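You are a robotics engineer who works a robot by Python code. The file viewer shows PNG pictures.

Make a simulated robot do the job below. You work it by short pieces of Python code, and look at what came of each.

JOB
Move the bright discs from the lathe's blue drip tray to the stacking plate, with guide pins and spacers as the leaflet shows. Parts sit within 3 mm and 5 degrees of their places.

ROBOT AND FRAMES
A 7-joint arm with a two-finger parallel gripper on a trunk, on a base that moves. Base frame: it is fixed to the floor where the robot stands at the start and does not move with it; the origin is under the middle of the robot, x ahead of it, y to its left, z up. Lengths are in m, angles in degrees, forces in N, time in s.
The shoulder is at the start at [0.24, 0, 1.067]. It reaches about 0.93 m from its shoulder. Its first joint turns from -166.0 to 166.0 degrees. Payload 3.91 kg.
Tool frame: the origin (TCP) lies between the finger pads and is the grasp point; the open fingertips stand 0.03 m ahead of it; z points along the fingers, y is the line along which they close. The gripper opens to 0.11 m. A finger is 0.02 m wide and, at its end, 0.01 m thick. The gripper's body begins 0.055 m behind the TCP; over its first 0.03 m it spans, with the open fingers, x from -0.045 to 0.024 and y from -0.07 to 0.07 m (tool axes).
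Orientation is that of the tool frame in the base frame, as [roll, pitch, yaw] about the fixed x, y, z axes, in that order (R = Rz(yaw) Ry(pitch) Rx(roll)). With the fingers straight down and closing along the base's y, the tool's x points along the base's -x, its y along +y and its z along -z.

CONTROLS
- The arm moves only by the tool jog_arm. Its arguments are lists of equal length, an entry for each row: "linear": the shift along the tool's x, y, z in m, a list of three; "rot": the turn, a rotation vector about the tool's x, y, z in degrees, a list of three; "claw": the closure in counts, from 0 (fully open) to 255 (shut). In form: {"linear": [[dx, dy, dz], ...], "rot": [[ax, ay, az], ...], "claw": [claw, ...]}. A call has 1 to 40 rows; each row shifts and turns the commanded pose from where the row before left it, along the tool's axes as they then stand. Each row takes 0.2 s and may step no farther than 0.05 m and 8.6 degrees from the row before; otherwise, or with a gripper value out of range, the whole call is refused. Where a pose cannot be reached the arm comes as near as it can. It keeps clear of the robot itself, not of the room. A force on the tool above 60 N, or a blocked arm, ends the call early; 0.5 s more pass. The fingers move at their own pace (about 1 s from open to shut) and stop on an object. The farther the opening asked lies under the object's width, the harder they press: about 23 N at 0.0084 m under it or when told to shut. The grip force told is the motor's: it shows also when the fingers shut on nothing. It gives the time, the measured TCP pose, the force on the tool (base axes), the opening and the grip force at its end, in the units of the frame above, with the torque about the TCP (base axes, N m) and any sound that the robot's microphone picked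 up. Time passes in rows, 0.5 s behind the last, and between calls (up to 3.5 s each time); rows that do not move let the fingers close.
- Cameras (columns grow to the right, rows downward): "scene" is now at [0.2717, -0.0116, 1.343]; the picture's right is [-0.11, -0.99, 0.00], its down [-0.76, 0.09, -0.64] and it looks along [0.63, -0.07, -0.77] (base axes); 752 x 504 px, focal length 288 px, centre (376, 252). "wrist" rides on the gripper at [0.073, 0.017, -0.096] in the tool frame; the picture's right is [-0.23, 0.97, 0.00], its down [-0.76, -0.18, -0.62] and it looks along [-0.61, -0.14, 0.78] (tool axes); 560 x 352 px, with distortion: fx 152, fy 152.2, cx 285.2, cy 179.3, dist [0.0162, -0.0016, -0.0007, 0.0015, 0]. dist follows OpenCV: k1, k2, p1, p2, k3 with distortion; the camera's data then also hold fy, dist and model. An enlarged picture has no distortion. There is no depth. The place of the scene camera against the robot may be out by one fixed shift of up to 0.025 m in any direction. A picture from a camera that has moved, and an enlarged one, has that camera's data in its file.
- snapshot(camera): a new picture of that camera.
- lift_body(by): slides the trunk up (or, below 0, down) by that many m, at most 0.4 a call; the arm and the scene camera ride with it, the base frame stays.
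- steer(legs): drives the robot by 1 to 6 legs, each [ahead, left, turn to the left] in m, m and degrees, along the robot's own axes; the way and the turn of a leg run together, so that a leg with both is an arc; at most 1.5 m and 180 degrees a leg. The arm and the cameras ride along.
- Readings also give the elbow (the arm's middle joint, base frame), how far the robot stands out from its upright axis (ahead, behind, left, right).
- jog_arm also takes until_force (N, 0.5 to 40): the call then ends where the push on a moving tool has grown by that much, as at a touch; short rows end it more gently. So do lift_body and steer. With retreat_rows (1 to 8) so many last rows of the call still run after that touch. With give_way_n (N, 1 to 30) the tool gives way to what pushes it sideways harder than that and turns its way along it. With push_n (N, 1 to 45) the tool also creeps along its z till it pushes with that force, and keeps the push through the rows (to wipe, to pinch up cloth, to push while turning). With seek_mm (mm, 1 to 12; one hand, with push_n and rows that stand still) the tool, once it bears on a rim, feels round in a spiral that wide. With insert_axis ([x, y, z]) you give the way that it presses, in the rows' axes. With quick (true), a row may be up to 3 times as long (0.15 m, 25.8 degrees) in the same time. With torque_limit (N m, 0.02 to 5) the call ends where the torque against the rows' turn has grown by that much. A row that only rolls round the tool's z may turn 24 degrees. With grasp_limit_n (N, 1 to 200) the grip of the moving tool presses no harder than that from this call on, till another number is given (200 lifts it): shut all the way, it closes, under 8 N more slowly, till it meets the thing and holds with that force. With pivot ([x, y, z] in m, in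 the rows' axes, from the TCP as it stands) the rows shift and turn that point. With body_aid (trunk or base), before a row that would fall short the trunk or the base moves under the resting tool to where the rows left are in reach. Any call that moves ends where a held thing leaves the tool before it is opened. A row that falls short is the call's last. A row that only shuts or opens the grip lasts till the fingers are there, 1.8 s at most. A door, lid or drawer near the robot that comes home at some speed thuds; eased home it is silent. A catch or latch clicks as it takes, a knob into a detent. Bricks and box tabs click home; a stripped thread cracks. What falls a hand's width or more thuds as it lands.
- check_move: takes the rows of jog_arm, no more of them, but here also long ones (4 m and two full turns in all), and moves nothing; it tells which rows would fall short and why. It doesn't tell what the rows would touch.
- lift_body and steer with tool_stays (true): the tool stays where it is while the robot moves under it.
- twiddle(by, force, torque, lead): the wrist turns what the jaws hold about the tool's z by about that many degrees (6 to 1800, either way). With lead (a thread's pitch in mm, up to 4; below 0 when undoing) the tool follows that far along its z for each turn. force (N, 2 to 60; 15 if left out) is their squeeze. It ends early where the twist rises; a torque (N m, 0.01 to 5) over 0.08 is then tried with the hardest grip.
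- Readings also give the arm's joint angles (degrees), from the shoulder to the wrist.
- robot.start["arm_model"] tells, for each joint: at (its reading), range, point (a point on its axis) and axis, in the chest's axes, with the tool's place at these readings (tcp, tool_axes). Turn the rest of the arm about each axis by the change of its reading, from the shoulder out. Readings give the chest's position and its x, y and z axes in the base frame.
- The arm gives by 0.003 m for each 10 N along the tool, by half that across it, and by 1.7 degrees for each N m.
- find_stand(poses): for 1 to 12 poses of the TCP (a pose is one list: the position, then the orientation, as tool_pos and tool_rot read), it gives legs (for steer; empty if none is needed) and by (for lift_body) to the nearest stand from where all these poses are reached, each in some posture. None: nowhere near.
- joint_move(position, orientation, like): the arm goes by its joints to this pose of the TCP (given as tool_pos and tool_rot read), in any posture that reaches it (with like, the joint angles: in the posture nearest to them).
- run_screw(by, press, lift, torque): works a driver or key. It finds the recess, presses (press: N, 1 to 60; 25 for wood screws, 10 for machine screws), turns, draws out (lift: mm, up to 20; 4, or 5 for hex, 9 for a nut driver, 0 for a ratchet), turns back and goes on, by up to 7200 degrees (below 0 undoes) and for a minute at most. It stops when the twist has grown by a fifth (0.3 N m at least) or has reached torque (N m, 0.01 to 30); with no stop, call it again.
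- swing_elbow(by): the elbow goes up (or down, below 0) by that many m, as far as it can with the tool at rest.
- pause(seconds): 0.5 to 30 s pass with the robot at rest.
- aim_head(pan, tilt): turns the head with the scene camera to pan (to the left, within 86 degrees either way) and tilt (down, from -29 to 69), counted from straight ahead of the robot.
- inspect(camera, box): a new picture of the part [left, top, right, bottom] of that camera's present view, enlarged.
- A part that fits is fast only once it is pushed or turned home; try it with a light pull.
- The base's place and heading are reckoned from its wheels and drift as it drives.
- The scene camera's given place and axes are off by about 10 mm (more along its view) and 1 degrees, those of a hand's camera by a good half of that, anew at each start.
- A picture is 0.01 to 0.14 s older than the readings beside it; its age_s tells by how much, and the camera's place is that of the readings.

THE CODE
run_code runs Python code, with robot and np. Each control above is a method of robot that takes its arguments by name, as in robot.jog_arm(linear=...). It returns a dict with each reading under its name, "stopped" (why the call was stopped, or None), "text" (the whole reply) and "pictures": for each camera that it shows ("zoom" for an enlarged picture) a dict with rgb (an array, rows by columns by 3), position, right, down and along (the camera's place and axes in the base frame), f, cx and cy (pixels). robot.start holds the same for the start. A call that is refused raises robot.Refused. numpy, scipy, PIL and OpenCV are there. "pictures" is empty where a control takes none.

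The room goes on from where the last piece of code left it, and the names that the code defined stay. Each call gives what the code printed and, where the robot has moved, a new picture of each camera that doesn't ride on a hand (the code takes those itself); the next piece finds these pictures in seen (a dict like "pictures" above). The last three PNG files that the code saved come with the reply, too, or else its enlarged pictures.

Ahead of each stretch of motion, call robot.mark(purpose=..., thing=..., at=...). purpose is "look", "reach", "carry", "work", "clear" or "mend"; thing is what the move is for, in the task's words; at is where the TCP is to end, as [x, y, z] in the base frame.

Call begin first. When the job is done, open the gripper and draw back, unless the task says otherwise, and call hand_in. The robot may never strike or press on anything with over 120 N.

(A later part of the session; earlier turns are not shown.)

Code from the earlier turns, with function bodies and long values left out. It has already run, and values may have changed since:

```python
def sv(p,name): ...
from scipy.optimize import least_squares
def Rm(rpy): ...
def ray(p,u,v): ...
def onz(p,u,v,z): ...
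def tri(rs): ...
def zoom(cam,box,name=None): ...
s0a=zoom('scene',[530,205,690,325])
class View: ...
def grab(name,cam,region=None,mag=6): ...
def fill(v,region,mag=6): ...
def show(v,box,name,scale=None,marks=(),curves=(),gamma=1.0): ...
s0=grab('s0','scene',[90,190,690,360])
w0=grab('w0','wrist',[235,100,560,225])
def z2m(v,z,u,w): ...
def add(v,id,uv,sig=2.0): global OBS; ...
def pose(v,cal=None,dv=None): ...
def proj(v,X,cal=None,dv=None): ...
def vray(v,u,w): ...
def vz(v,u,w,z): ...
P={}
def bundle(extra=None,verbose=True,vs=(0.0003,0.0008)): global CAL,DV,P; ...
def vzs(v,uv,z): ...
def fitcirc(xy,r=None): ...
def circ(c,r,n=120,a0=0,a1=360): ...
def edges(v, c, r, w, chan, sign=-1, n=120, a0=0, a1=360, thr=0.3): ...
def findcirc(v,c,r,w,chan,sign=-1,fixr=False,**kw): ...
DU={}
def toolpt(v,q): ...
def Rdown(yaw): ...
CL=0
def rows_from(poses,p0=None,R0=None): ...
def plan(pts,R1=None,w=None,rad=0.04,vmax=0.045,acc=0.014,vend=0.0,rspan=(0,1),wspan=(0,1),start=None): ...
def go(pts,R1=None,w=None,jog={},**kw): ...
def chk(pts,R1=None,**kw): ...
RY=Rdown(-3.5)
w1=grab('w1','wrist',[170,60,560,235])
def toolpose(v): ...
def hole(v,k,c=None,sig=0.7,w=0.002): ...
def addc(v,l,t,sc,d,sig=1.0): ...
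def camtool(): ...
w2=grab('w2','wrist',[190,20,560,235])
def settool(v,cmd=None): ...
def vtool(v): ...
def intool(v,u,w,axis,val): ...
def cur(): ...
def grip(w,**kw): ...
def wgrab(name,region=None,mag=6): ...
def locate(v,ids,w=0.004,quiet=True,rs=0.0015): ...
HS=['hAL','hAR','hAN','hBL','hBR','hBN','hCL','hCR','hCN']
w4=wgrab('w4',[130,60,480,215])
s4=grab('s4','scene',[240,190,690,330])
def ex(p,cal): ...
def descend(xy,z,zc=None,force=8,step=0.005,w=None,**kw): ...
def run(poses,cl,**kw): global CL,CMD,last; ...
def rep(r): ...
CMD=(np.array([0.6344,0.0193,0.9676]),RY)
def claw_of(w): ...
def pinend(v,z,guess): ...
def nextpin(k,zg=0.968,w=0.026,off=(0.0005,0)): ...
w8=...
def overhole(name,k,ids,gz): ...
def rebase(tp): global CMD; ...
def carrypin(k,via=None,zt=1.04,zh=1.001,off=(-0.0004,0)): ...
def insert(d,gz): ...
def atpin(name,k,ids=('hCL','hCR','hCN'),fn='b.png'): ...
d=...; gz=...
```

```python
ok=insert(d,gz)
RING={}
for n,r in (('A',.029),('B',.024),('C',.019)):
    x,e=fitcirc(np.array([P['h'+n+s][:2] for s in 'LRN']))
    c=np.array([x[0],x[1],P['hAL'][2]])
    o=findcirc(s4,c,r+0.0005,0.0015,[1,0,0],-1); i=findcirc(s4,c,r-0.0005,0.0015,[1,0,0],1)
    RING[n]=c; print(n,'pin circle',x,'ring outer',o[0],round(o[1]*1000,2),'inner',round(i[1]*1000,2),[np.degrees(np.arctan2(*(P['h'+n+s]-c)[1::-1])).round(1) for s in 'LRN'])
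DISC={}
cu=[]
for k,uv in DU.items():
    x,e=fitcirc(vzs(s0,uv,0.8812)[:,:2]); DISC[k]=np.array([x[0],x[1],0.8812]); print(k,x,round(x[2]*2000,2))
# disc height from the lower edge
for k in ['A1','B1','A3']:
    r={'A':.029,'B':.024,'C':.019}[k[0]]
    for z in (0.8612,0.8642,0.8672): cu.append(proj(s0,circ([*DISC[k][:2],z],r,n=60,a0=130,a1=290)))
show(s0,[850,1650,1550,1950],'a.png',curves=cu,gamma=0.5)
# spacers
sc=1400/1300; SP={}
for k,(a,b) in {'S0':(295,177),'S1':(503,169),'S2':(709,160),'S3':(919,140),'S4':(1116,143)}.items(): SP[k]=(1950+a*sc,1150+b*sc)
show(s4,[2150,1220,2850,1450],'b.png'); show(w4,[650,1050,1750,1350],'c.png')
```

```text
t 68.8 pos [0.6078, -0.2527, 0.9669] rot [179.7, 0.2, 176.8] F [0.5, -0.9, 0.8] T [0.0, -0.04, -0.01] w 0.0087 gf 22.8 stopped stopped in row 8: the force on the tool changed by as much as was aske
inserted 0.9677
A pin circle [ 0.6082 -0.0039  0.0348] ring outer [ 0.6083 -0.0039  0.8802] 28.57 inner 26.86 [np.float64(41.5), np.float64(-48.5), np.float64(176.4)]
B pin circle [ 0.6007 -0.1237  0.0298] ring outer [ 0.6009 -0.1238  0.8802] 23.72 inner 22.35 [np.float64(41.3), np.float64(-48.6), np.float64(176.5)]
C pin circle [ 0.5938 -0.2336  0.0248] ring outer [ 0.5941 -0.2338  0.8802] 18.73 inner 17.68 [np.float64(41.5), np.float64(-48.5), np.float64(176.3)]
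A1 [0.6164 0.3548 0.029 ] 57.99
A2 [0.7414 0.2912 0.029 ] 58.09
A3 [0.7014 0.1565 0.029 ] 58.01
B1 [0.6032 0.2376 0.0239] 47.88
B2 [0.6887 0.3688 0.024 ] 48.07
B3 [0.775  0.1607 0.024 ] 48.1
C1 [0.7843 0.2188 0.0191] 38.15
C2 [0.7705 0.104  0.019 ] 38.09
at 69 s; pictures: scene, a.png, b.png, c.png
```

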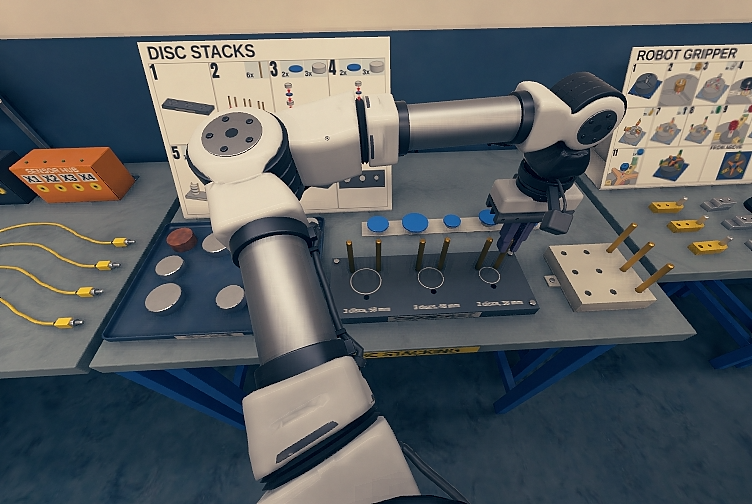

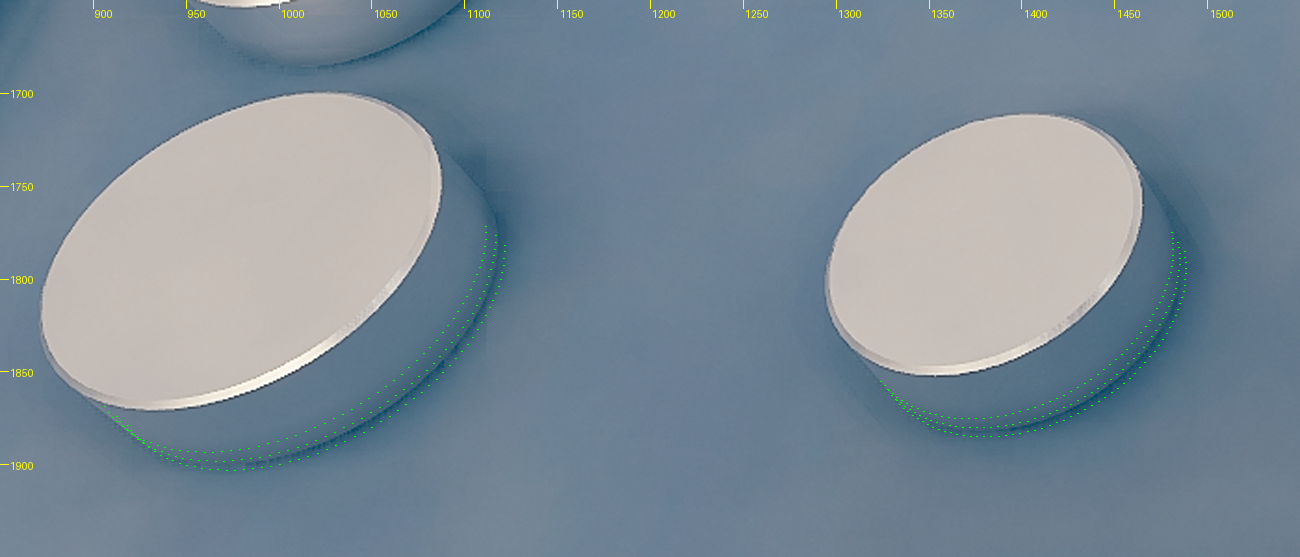

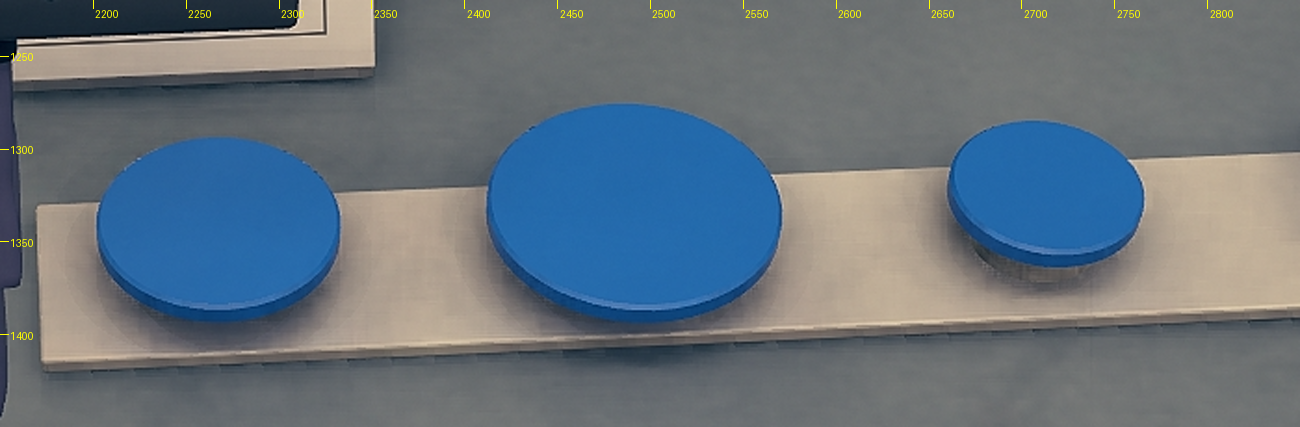

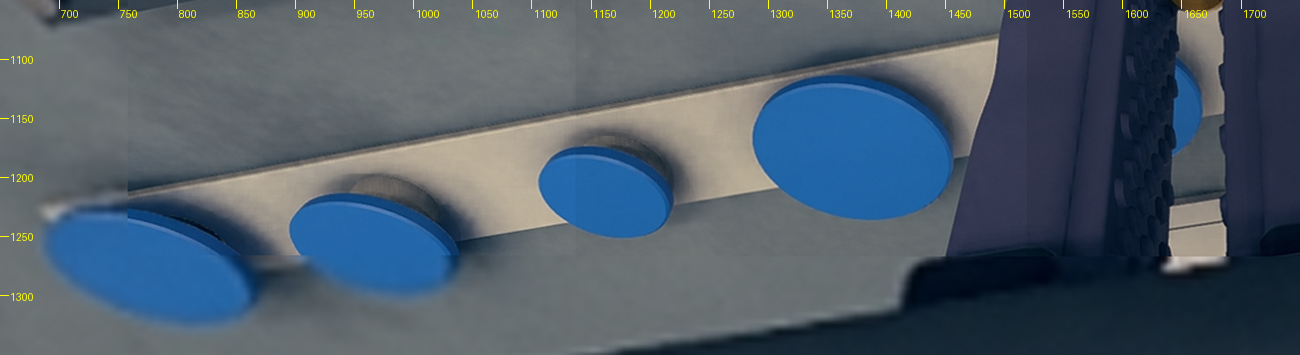

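```python
def cylres(v,uv,x,y,z0,z1,r):
    a=vzs(v,uv,z0)[:,:2]-[x,y]; b=vzs(v,uv,z1)[:,:2]-[x,y]; d=b-a
    t=np.clip(-(a*d).sum(1)/np.maximum((d*d).sum(1),1e-14),0,1)
    return np.linalg.norm(a+t[:,None]*d,axis=1)-r
def fitcyl(views,x0,chan,w=0.006,fix=None,iters=3,arcs=None):
    x=np.array(x0,float); pts={}
    for it in range(iters):
        for v in views:
            kw={} if not arcs or v.name not in arcs else dict(a0=arcs[v.name][0],a1=arcs[v.name][1])
            pts[v.name]=edges(v,[x[0],x[1],(x[2]+x[3])/2],x[4],w if it==0 else max(w/1.5,0.004),chan,-1,**kw)
        def f(q):
            r=[cylres(v,pts[v.name],*q) for v in views]
            if fix: r.append(np.array(fix(q)))
            return np.concatenate(r)
        s=least_squares(f,x,loss='cauchy',f_scale=0.0002,x_scale=0.001); x=s.x
    return x,np.median(np.abs(s.fun)),pts
BL=[-1,0,1]
SPC={}
for k,r,vs in (('S0',.023,[s4,w1,w2]),('S1',.028,[s4,w1,w2,w4]),('S2',.018,[s4,w1,w4,w0]),('S3',.023,[s4,w0,w8]),('S4',.028,[s4,w1,w0])):
    c=vz(s4,*SP[k],0.880)
    x,e,pts=fitcyl(vs,[c[0],c[1],0.877,0.881,r],BL,w=0.008); SPC[k]=x
    print(k,x,'dia',round(x[4]*2000,2),'th',round((x[3]-x[2])*1000,2),'e',round(e*1000,3),[np.median(np.abs(cylres(v,pts[v.name],*x))*1000).round(2) for v in vs])
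cu=[proj(s4,circ([x[0],x[1],z],x[4])) for x in SPC.values() for z in x[2:4]]
show(s4,[2150,1220,3300,1450],'b.png',curves=cu)
cu=[proj(w1,circ([x[0],x[1],z],x[4])) for x in SPC.values() for z in x[2:4]]
show(w1,[1750,950,2750,1250],'c.png',curves=cu)
```

```text
S0 [ 0.7581 -0.0443  0.8728  0.8769  0.0237] dia 47.49 th 4.06 e 0.11 [np.float64(0.06), np.float64(0.2), np.float64(0.12)]
S1 [ 0.753  -0.1262  0.8729  0.8769  0.0288] dia 57.54 th 3.96 e 0.082 [np.float64(0.06), np.float64(0.15), np.float64(0.09), np.float64(0.08)]
S2 [ 0.7479 -0.2081  0.8729  0.8768  0.0187] dia 37.49 th 3.91 e 0.096 [np.float64(0.06), np.float64(0.12), np.float64(0.09), np.float64(0.13)]
S3 [ 0.7491 -0.2949  0.8727  0.8767  0.0237] dia 47.47 th 3.97 e 0.153 [np.float64(0.08), np.float64(0.13), np.float64(0.6)]
S4 [ 0.7379 -0.3721  0.8728  0.8768  0.0288] dia 57.57 th 4.0 e 0.069 [np.float64(0.06), np.float64(0.06), np.float64(0.11)]
at 69 s; pictures: b.png, c.png
```

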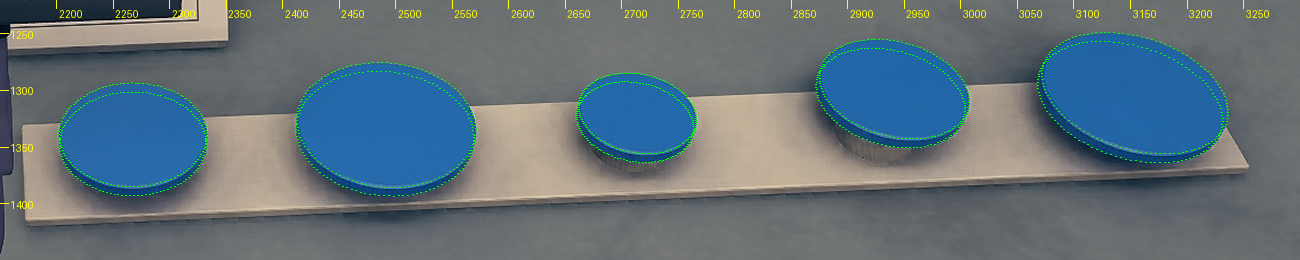

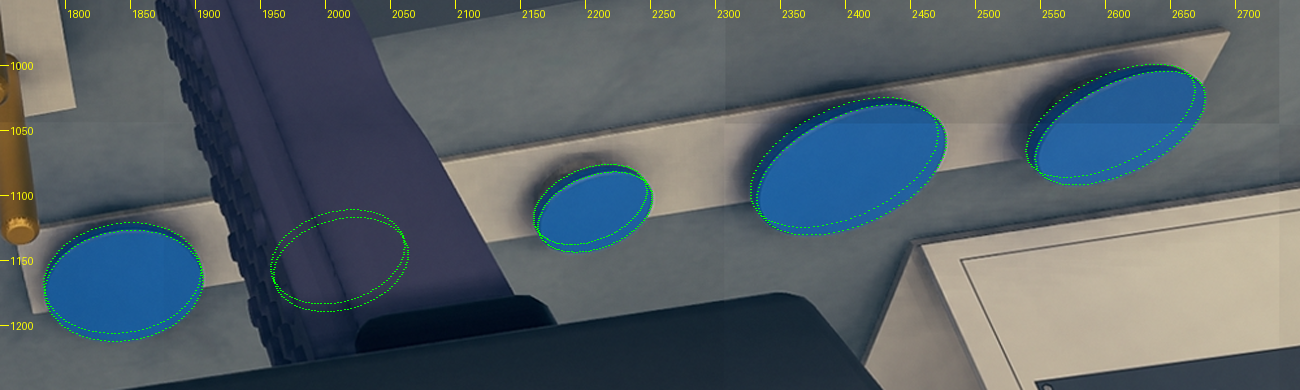

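```python
show(w4,[1850,850,2900,1350],'a.png',gamma=0.6); show(s0,[1400,1150,2400,1550],'b.png',gamma=0.6); show(w1,[2400,850,3280,1400],'c.png',gamma=0.7)
```

```text
at 69 s; pictures: a.png, b.png, c.png
```

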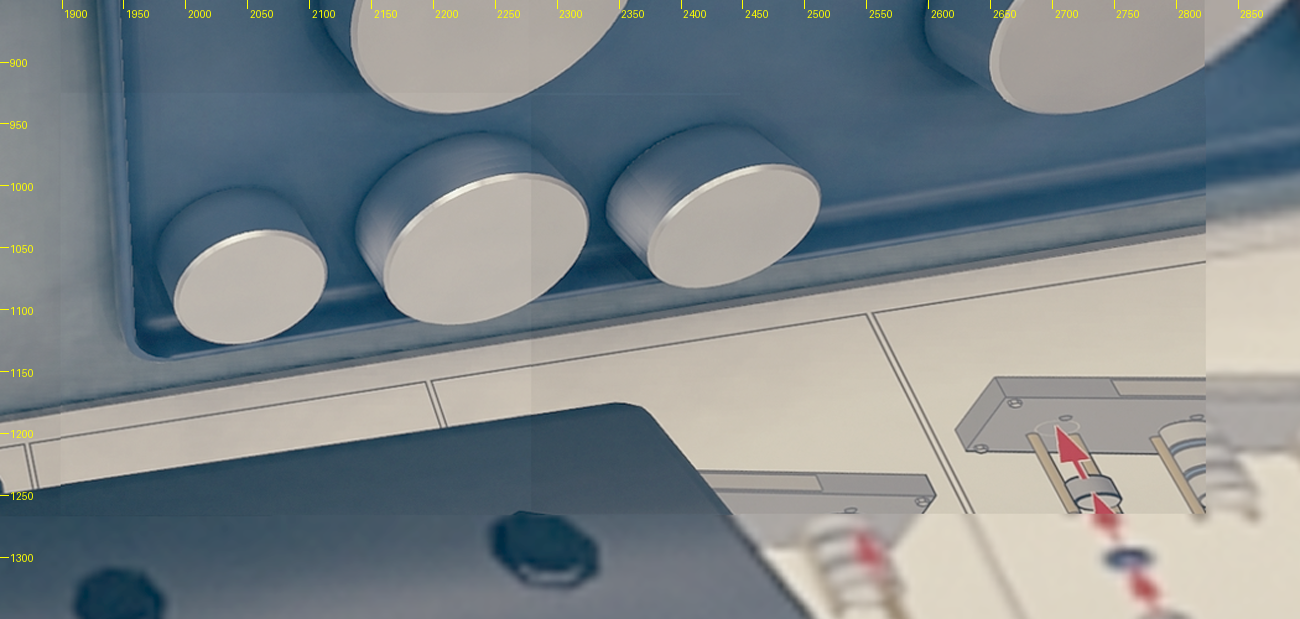

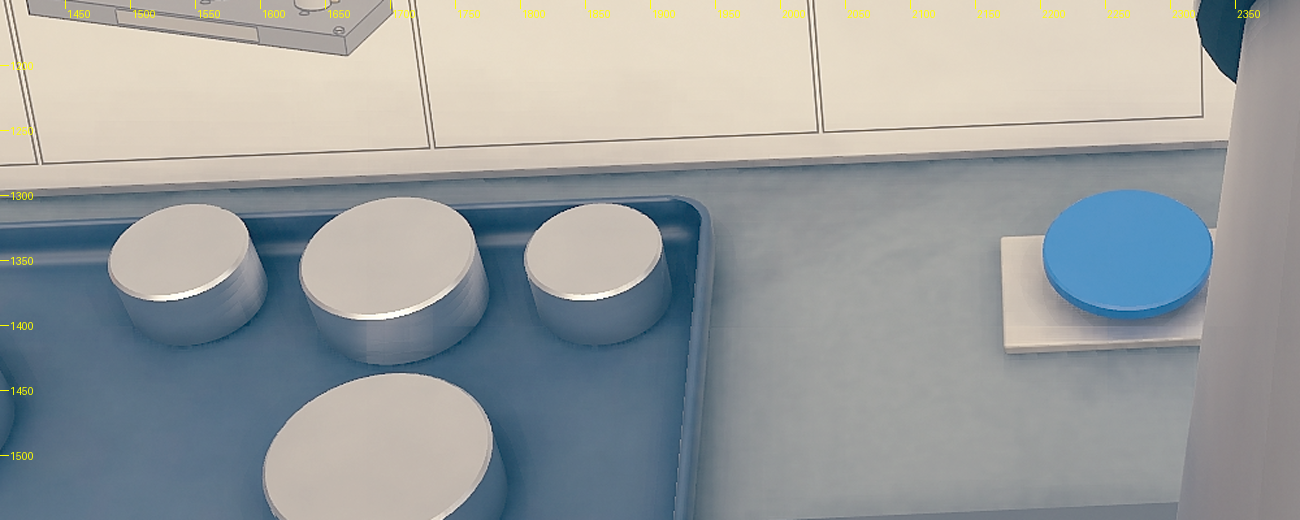

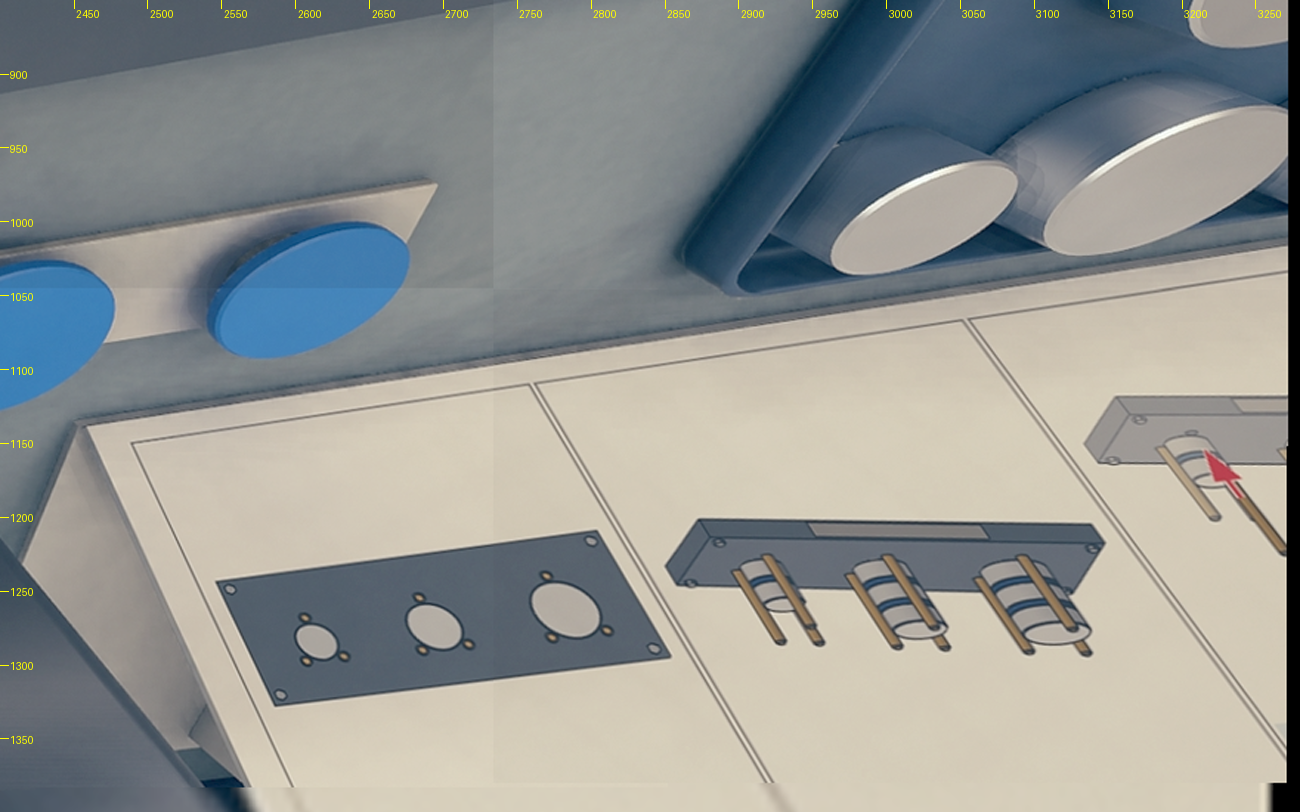

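```python
A=lambda a,b:(1850+a*1050/1300,850+b*1050/1300); B=lambda a,b:(1400+a/1.3,1150+b/1.3); C=lambda a,b:(2400+a*880/1300,850+b*880/1300)
print('line1',tri([vray(s0,*B(820,132)),vray(w1,*C(533,384)),vray(w4,*A(28,444))]))
print('line2',tri([vray(s0,*B(431,148)),vray(w1,*C(966,319)),vray(w4,*A(429,381))]))
print('line3',tri([vray(s0,*B(39,164)),vray(w4,*A(870,314))]))
print('rim corner',tri([vray(s0,*B(699,204)),vray(w1,*C(729,291)),vray(w4,*A(138,349))]))
# 'from above' drawing's top right corner
print('drawing',tri([vray(s0,*z2m(s0,s0a,0,0)),vray(w1,*C(276,706))])[0] if False else '')
s5=grab('s5','scene',[330,130,400,215])
show(s5,[2000,900,2400,1300],'a.png',scale=2)
for z in (0.870,0.875,0.88): print(z,vz(s0,*B(500,203),z),vz(w4,*A(1100,205),z),vz(s0,*B(690,400),z),vz(w4,*A(126,150),z),vz(w1,*C(860,118),z))
```

```text
line1 (array([0.8244, 0.0405, 0.8708]), [np.float64(0.00037600867215350386), np.float64(0.00024918729530841693), np.float64(0.00021672628845968093)])
line2 (array([0.8314, 0.1555, 0.8705]), [np.float64(0.0001532835409635861), np.float64(0.00021623979493352465), np.float64(6.81515667381136e-05)])
line3 (array([0.8384, 0.2703, 0.8706]), [np.float64(0.0001848044899113511), np.float64(0.0001848044899113791)])
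rim corner (array([0.793 , 0.0757, 0.8738]), [np.float64(0.0004120299867055381), np.float64(0.0009415682006186106), np.float64(0.001353109838000584)])
drawing 
0.87 [0.8052 0.1338 0.87  ] [0.8144 0.3167 0.87  ] [0.7214 0.0785 0.87  ] [0.7269 0.0799 0.87  ] [0.7388 0.0855 0.87  ]
0.875 [0.7998 0.1324 0.875 ] [0.8088 0.3108 0.875 ] [0.7168 0.0778 0.875 ] [0.7232 0.079  0.875 ] [0.7336 0.0784 0.875 ]
0.88 [0.7943 0.1311 0.88  ] [0.8033 0.3048 0.88  ] [0.7123 0.077  0.88  ] [0.7196 0.0782 0.88  ] [0.7285 0.0713 0.88  ]
at 69 s; pictures: a.png
```

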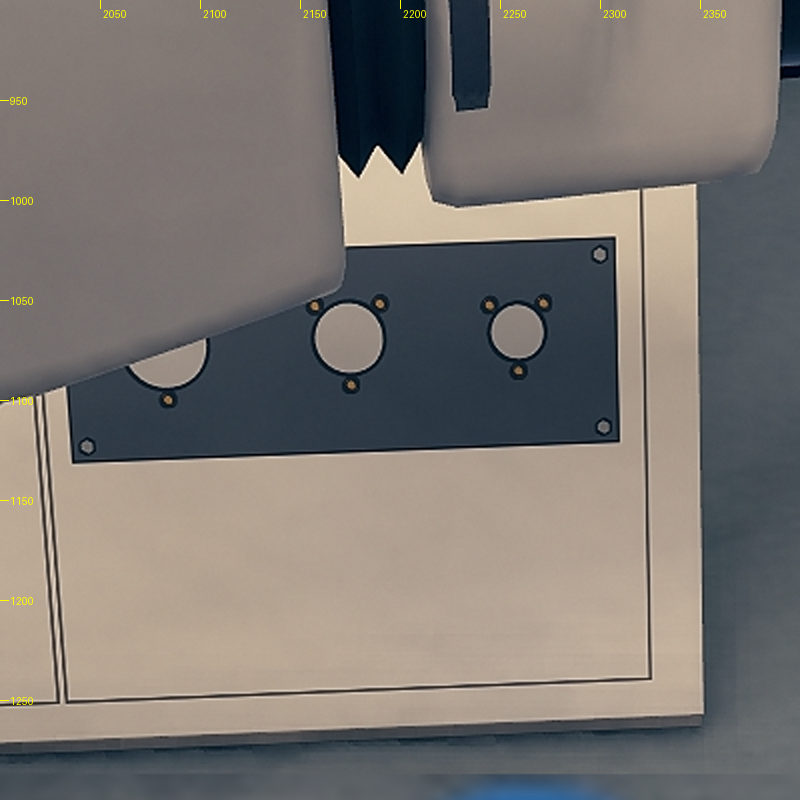

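```python
a=tri([vray(s5,2000+616/2,900+236/2),vray(w1,*C(276,706))]); b=tri([vray(s5,2000+651/2,900+679/2),vray(w1,*C(131,443))]); print(a,b)
n=np.cross(np.array([0.8384,0.2703,0.8706])-b[0],a[0]-b[0]); n/=np.linalg.norm(n); print(n)
def boardx(y,z): return b[0][0]-(n[1]*(y-b[0][1])+n[2]*(z-b[0][2]))/n[0]
BOARD=(b[0].copy(),n.copy())
for z in (0.87,0.955,1.0,1.1): print(z,boardx(0.16,z))
for k in ['A3','A1','A2']:
    c=DISC[k]; print(k); chk([[CMD[0][0],CMD[0][1],1.03],[c[0],c[1],1.03],[c[0],c[1],0.90]],RY)
```

```text
(array([ 0.8581, -0.0717,  0.9436]), [np.float64(2.8843301576165328e-05), np.float64(2.8843301576548088e-05)]) (array([ 0.8168, -0.0743,  0.8709]), [np.float64(0.00024324041991653309), np.float64(0.0002432404199165694)])
[ 0.8693 -0.0549 -0.4912]
0.87 0.8310993454575558
0.955 0.8791333222763592
1.0 0.9045630747098434
1.1 0.9610736356731417
A3
20 every row is in reach
A1
24 would fall short: row 18, 19, 23 (row 18: joint 6, 7 at its end (1 is at the shoulder); short by 0.009 m and 0.0 degrees; another posture of the arm reaches the last pose; with body_aid the robot looks for a place from which the rows are in reach)
A2
23 every row is in reach
at 69 s; pictures: scene
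```

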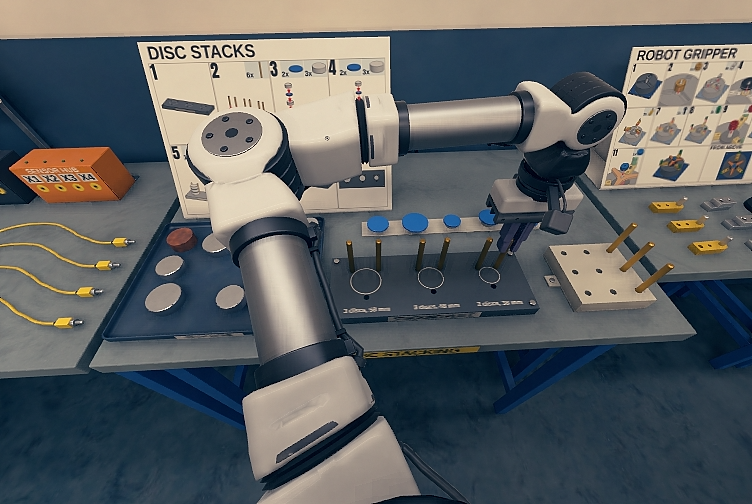

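```python
ZF=0.8624; ZP=0.8802
c=DISC['A3']
robot.mark(purpose='clear',thing='guide pin',at=[CMD[0][0],CMD[0][1],1.02])
grip(0.022)
robot.mark(purpose='reach',thing='58 mm disc',at=[c[0],c[1],0.8994])
go([[CMD[0][0],CMD[0][1],1.03],[c[0]-0.001,c[1],1.03],[c[0]-0.001,c[1],0.8994]],RY,w=0.078,rad=[0.03,0.06],wspan=(0.15,0.5))
w16=wgrab('w16',[215,110,350,200])
show(w16,[1100,500,2300,1350],'a.png',curves=[proj(w16,circ(c,0.029))])
```

```text
t 69.5 pos [0.6081, -0.2527, 0.9669] rot [179.7, -0.3, 176.9] F [-0.3, 0.1, 0.1] T [-0.02, -0.02, -0.05] w 0.0218 gf 0.2 stopped 
  > mean force: [0.1, -0.17, 0.09]
t 73.8 pos [0.6969, 0.1567, 0.9002] rot [-179.9, -0.1, 176.7] F [-0.1, 1.2, 0.2] T [0.03, -0.02, 0.04] w 0.0786 gf 0.0 stopped 
  rows 20 err mm [-3.5  0.2  0.8] q [-72.5, 92.6, 86.2, 107.0, 86.3, 92.8, 148.6] elbow [0.3839, 0.3339, 1.085] chest [0.1401, 0.0002, 1.066]
w16 read [0.6969 0.1567 0.9002] cam [0.6971 0.1575 0.9008] rot [-179.9024   -0.0402  176.5834] [-179.9, -0.1, 176.7]
at 74 s; pictures: scene, a.png
```

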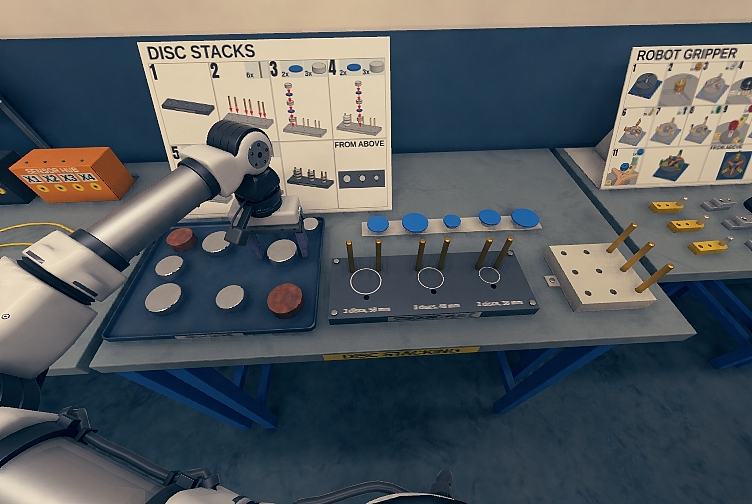

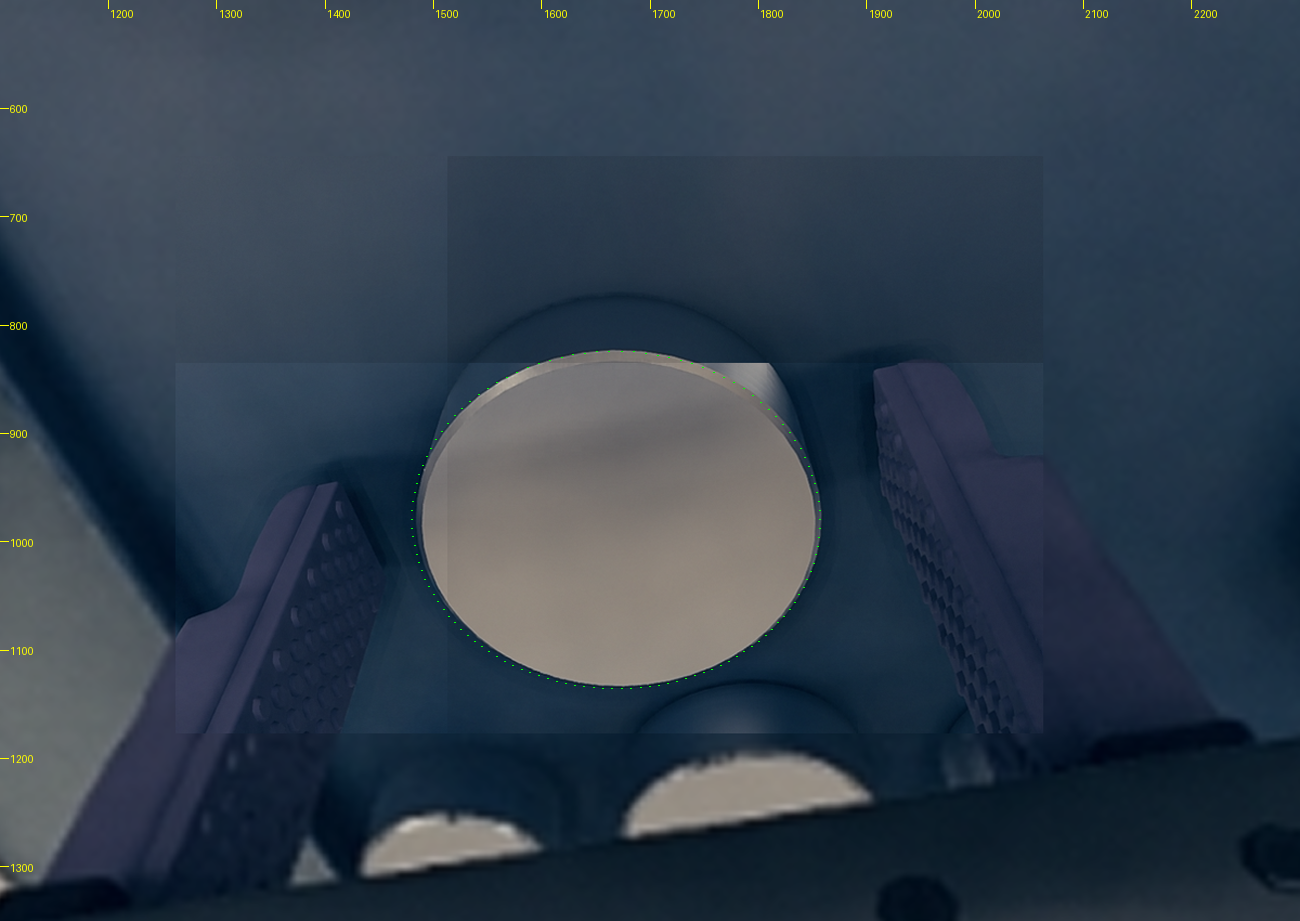

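```python
def discfit(v,c,R,chan=(1,0,0),ch=0.0012,w=0.005,freez=False,zsig=0.001,a0=0,a1=360):
    c=np.array(c,float); z0=c[2]
    for ww in (w,0.0025):
        uv=edges(v,c,R-0.0005,ww,chan,-1,a0=a0,a1=a1,n=180)
        def f(x):
            a=np.linalg.norm(vzs(v,uv,x[2])[:,:2]-x[:2],axis=1)-R
            b=np.linalg.norm(vzs(v,uv,x[2]+ch)[:,:2]-x[:2],axis=1)-(R-ch)
            return np.r_[np.where(np.abs(a)<np.abs(b),a,b),(x[2]-z0)/(0.01 if freez else 1e-5)*0.0001]
        s=least_squares(f,c,loss='cauchy',f_scale=0.00015,x_scale=0.001); c=s.x
    return c,np.median(np.abs(s.fun)),uv
for fz in (False,True):
    cc,e,uv=discfit(w16,DISC['A3'],0.029,freez=fz); tp,tR=vtool(w16); print(cc,e,((cc-tp)@tR*1000).round(2))
cc,e,uv=discfit(w16,DISC['A3'],0.029)
rebase(tp+(DISC['A3']-cc)); hand=(cc-tp)@tR; print(CMD[0],hand)
grip(0)
def carrydisc(n,zseat,hand,zb,R1=RY,front=0.006,gap=0.012,zt=1.025,rspan=(0.15,0.75)):
    # hand: disc centre in tool axes; zb: tool z of its underside
    fwd=np.array([np.cos(np.radians(-3.5)),np.sin(np.radians(-3.5))])
    seat=RING[n][:2]-(R1@np.array([hand[0],0,0]))[:2]; h=seat-fwd*front
    zh=zseat+zb+gap; zt=max(zt,zh+0.02)
    robot.mark(purpose='carry',thing=THING,at=[seat[0],seat[1],zseat+zb])
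    return go([[CMD[0][0],CMD[0][1],zt],[h[0],h[1],zt],[h[0],h[1],zh]],R1,rad=[0.06,0.022],rspan=rspan)
THING='58 mm disc'; zb=CMD[0][2]-ZF
carrydisc('A',ZP,hand,zb)
w17=wgrab('w17',[150,70,350,200]); tp,tR=locate(w17,['hAN','hBN','hCN'])
cc,e,uv=discfit(w17,tp+tR@hand,0.029); print(cc,e,((cc-tp)@tR*1000).round(2),'ring-disc',(RING['A']-cc)*1000)
show(w17,[800,400,2300,1350],'a.png',curves=[uv],marks=[(*proj(w17,P[k]),k) for k in P]+[proj(w17,[*P[k][:2],0.9613]) for k in HS])
```

```text
[0.7016 0.1569 0.8805] 6.154875603943052e-05 [-3.07  0.38 19.42]
[0.7016 0.1569 0.8805] 5.972913104142219e-05 [-3.08  0.38 19.43]
[0.6983 0.1563 0.9006] [-0.0031  0.0004  0.0194]
t 75.2 pos [0.6966, 0.1569, 0.9015] rot [-179.9, -0.1, 176.7] F [0.7, 0.2, 0.0] T [0.01, 0.01, 0.02] w 0.0565 gf 23.6 stopped 
  > mean force: [-0.08, 0.1, -0.17]
t 79.0 pos [0.5991, -0.0019, 0.9297] rot [-179.8, -0.1, 176.7] F [-0.2, 0.5, -4.2] T [0.04, 0.0, 0.01] w 0.0565 gf 23.0 stopped 
  rows 17 err mm [ 0.   1.5 -0.7] q [-66.1, 99.7, 82.3, 130.4, 77.5, 89.3, 118.3] elbow [0.4186, 0.308, 1.1319] chest [0.1401, 0.0, 1.0663]
w17 read [ 0.5991 -0.0019  0.9297] cam [ 0.5993 -0.0011  0.9305] rot [-179.813    -0.1379  176.5217] [-179.8, -0.1, 176.7]
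w17 ['hAN', 'hBN'] rms 0.05 true tool [ 0.5998 -0.0024  0.9301] [-179.87   -0.07  176.6 ] cmd [ 0.5991 -0.0034  0.9304] true-cmd [ 0.7  1.  -0.3] true-read [ 0.7 -0.5  0.4]
[ 0.6025 -0.0029  0.9107] 5.363065915820614e-05 [-2.74 -0.27 19.41] ring-disc [  5.6788  -1.0318 -30.4713]
at 79 s; pictures: scene, a.png
```

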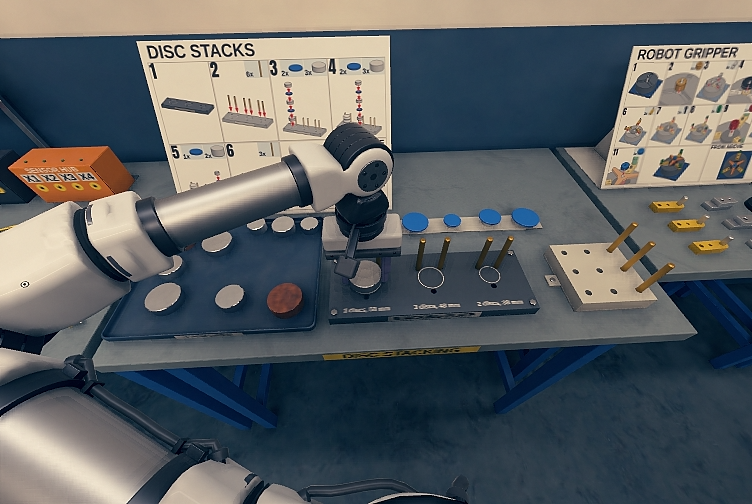

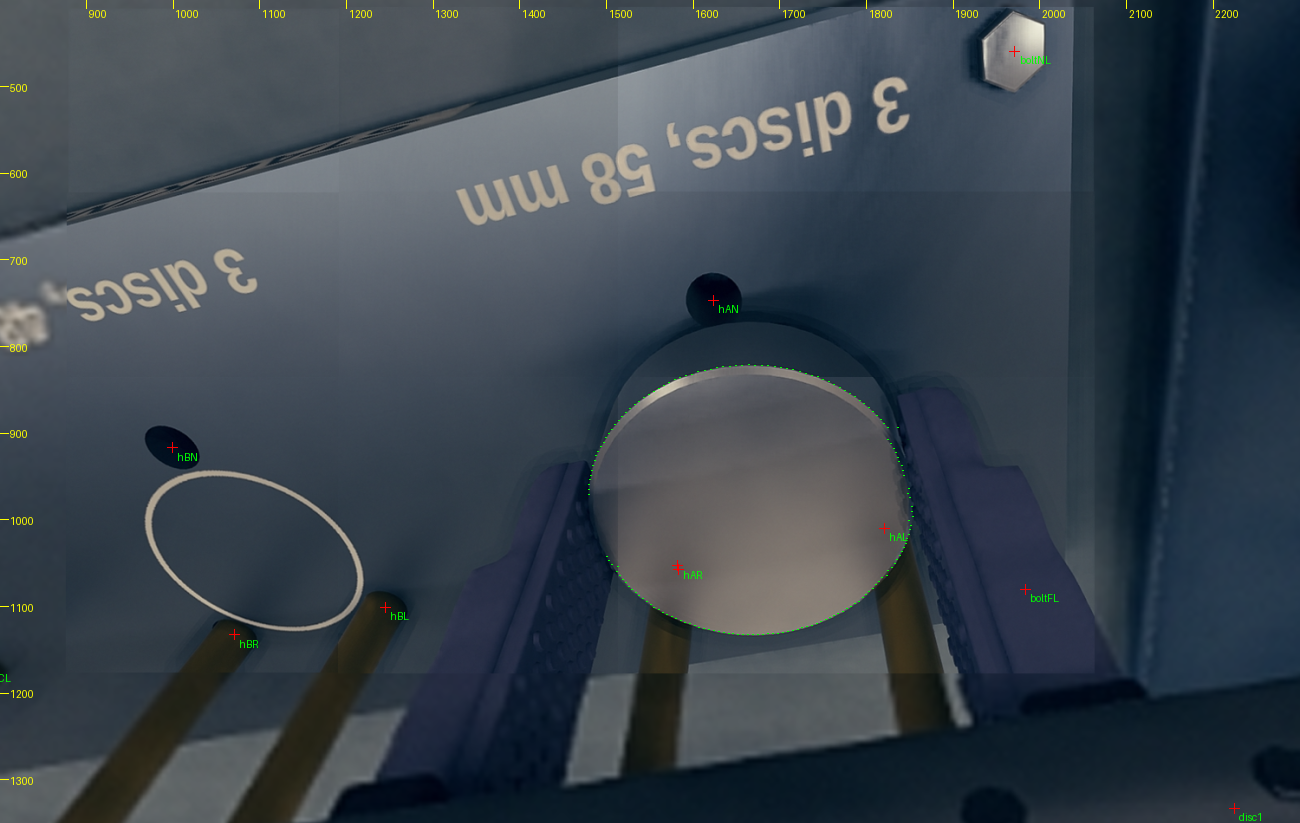

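```python
FWD=np.array([np.cos(np.radians(-3.5)),np.sin(np.radians(-3.5))])
def setdown(d,zexp,force=5,over=0.003):
    p0,R=CMD; xy=p0[:2]+np.array(d[:2]); dz=p0[2]-zexp
    poses=[(np.r_[p0[:2]+(xy-p0[:2])*u,p0[2]-(dz-0.003)*q],R) for u,q in ((0.4,0.3),(0.8,0.65),(1,1))]
    poses+=[(np.r_[xy,z],R) for z in (zexp,zexp-over)]
    r=run(poses,[CL]*len(poses),until_force=force); print('z-zexp mm',round((r['tool_pos'][2]-zexp)*1000,1)); return r
rebase(tp)
r=setdown((RING['A']-cc)[:2]+FWD*0.0003,ZP+0.0382)
w18=wgrab('w18',[150,90,350,200]); tp,tR=locate(w18,['hAN','hBN'])
cc,e,uv=discfit(w18,tp+tR@hand,0.029); print(cc,e,((cc-tp)@tR*1000).round(2),'ring-disc',(RING['A']-cc)*1000)
show(w18,[800,500,2300,1350],'a.png',curves=[uv],marks=[(*proj(w18,P[k]),k) for k in P])
```

```text
t 80.8 pos [0.6047, -0.0045, 0.9182] rot [-179.9, -0.1, 176.7] F [0.4, 0.2, -3.1] T [0.01, 0.06, -0.01] w 0.0565 gf 22.4 stopped stopped in row 5: the force on the tool changed by as much as was aske
z-zexp mm -0.2
w18 read [ 0.6047 -0.0045  0.9182] cam [ 0.6056 -0.0042  0.9203] rot [-179.6385   -0.0204  176.6067] [-179.9, -0.1, 176.7]
w18 ['hAN', 'hBN'] rms 0.02 true tool [ 0.6057 -0.0038  0.9186] [-179.84   -0.03  176.62] cmd [ 0.6058 -0.0034  0.9182] true-cmd [-0.  -0.3  0.4] true-read [1.  0.7 0.4]
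[ 0.6084 -0.0042  0.8991] 5.591376002878068e-05 [-2.71 -0.27 19.41] ring-disc [ -0.2481   0.3426 -18.9118]
at 81 s; pictures: scene, a.png
```

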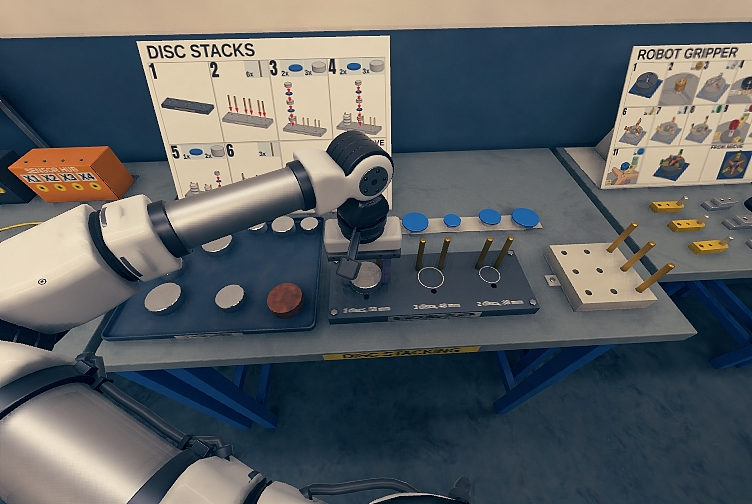

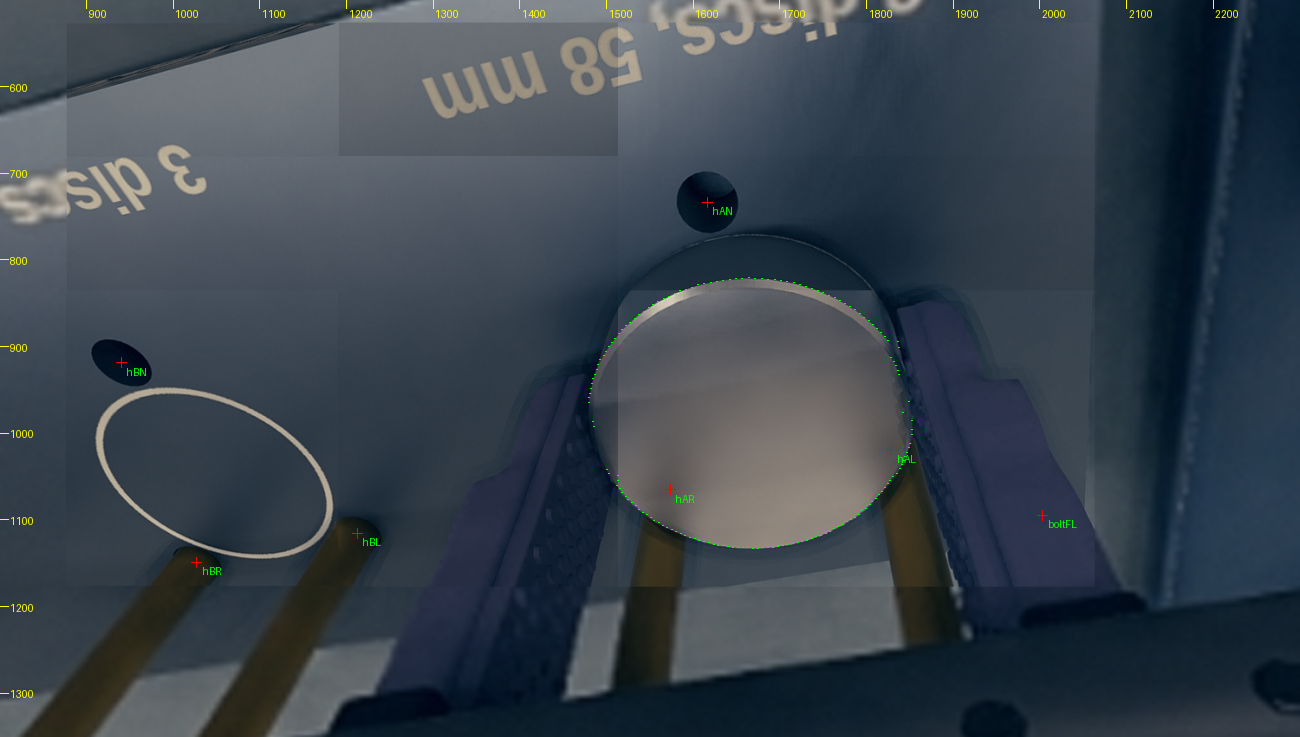

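```python
def leave_to(thing,xy,z,zfinal,w,R1=RY,wopen=None,zt=1.02,rspan=(0.3,0.8),wspan=(0.3,0.6),rad=(0.02,0.05),via=None):
    robot.mark(purpose='clear',thing=THING,at=[CMD[0][0],CMD[0][1],zt])
    grip(wopen or w)
    robot.mark(purpose='reach',thing=thing,at=[xy[0],xy[1],zfinal])
    return go([[CMD[0][0],CMD[0][1],zt],[xy[0],xy[1],zt],[xy[0],xy[1],z]],R1,w=w,rad=list(rad),rspan=rspan,wspan=wspan)
rebase(tp)
x=SPC['S1']
leave_to('58 mm spacer',x[:2]-FWD*0.001,0.915,0.9026,0.074)
def spfit(v,k,c=None):
    x=SPC[k]; th=x[3]-x[2]; x0=x.copy()
    if c is not None: x0[:2]=c[:2]; x0[2]=c[2]-th/2; x0[3]=c[2]+th/2
    q,e,pts=fitcyl([v],x0,BL,w=0.005,fix=lambda q:[(q[3]-q[2]-th)*30,(q[4]-x[4])*30],iters=2)
    return np.array([q[0],q[1],(q[2]+q[3])/2]),e,pts[v.name]
w19=wgrab('w19',[215,110,350,200]); tp,tR=vtool(w19)
cc,e,uv=spfit(w19,'S1'); print(cc,e,'in tool',((cc-tp)@tR*1000).round(2),'expected',x[:2],(x[2]+x[3])/2)
show(w19,[1100,500,2300,1350],'a.png',curves=[uv])
```

```text
t 81.3 pos [0.6048, -0.0046, 0.9182] rot [-179.9, -0.1, 176.7] F [0.7, -0.2, -1.0] T [-0.02, -0.01, -0.01] w 0.0746 gf 0.1 stopped 
  > mean force: [-0.2, -0.24, -0.96]
t 85.0 pos [0.7519, -0.1264, 0.9165] rot [-179.8, -0.1, 176.7] F [0.9, -0.7, 0.4] T [-0.01, 0.0, -0.02] w 0.0746 gf 0.1 stopped 
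  rows 17 err mm [-0.1 -0.3  1.5] q [-35.1, 99.6, 90.5, 97.0, 80.4, 88.3, 121.6] elbow [0.5496, 0.1755, 1.1245] chest [0.1399, 0.0, 1.0663]
w19 read [ 0.7519 -0.1264  0.9165] cam [ 0.7533 -0.125   0.9179] rot [-179.8      -0.0848  176.513 ] [-179.8, -0.1, 176.7]
[ 0.752  -0.1265  0.874 ] 4.263954512504983e-05 in tool [-0.01 -0.3  42.  ] expected [ 0.753  -0.1262] 0.8748756334556684
at 85 s; pictures: scene, a.png
```

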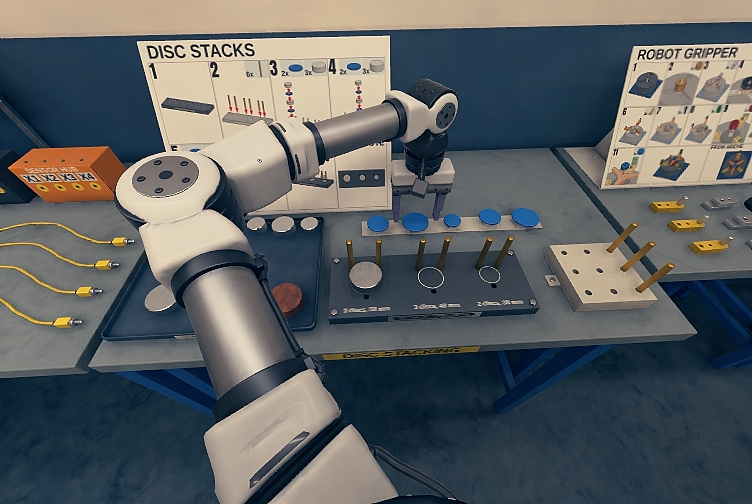

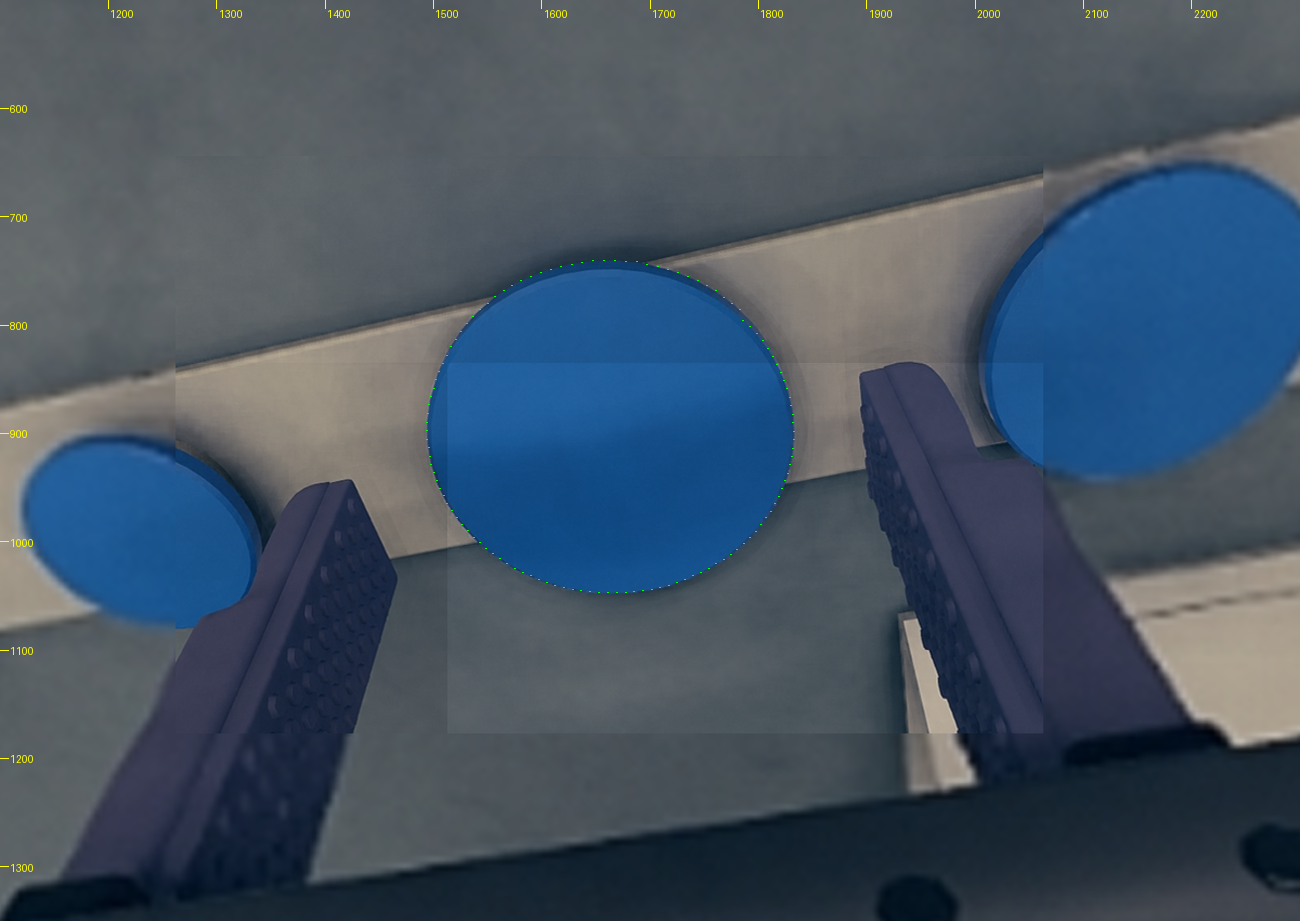

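```python
def tospacer(k,cc,tp,tR,zmid=0.0278,xoff=-0.001):
    x=SPC[k]; real=np.array([x[0],x[1],(x[2]+x[3])/2]); rebase(tp+(real-cc))
    tgt=real-CMD[1]@np.array([xoff,-0.0002,zmid])
    p0=CMD[0]; run([(np.r_[tgt[:2]*u+p0[:2]*(1-u),p0[2]+(tgt[2]-p0[2])*q],CMD[1]) for u,q in ((0.5,0.3),(1,0.75),(1,1))],[CL]*3)
    grip(0)
tospacer('S1',cc,tp,tR); THING='58 mm spacer'
w20=wgrab('w20',[235,120,330,190]); tp,tR=vtool(w20)
cc,e,uv=spfit(w20,'S1'); hand=(cc-tp)@tR; print(cc,e,'in tool',(hand*1000).round(2))
show(w20,[1350,700,2000,1200],'a.png',curves=[uv])
s20=grab('s20','scene',[375,190,450,240]); show(s20,[2300,1180,2700,1450],'b.png',gamma=0.7)
```

```text
t 85.9 pos [0.7523, -0.1255, 0.9014] rot [-179.9, -0.2, 176.7] F [0.3, 0.5, 0.3] T [0.03, 0.0, 0.02] w 0.0746 gf 0.0 stopped 
t 87.2 pos [0.7523, -0.1256, 0.9015] rot [-179.9, -0.1, 176.7] F [0.2, -0.1, -0.7] T [0.02, 0.02, 0.01] w 0.0569 gf 23.3 stopped 
  > mean force: [-0.23, -0.02, 0.18]
w20 read [ 0.7523 -0.1256  0.9015] cam [ 0.753  -0.1261  0.9026] rot [-179.8571   -0.0462  176.5803] [-179.9, -0.1, 176.7]
[ 0.7524 -0.126   0.8754] 5.786697079424204e-05 in tool [-0.16 -0.21 26.7 ]
at 87 s; pictures: scene, a.png, b.png
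```

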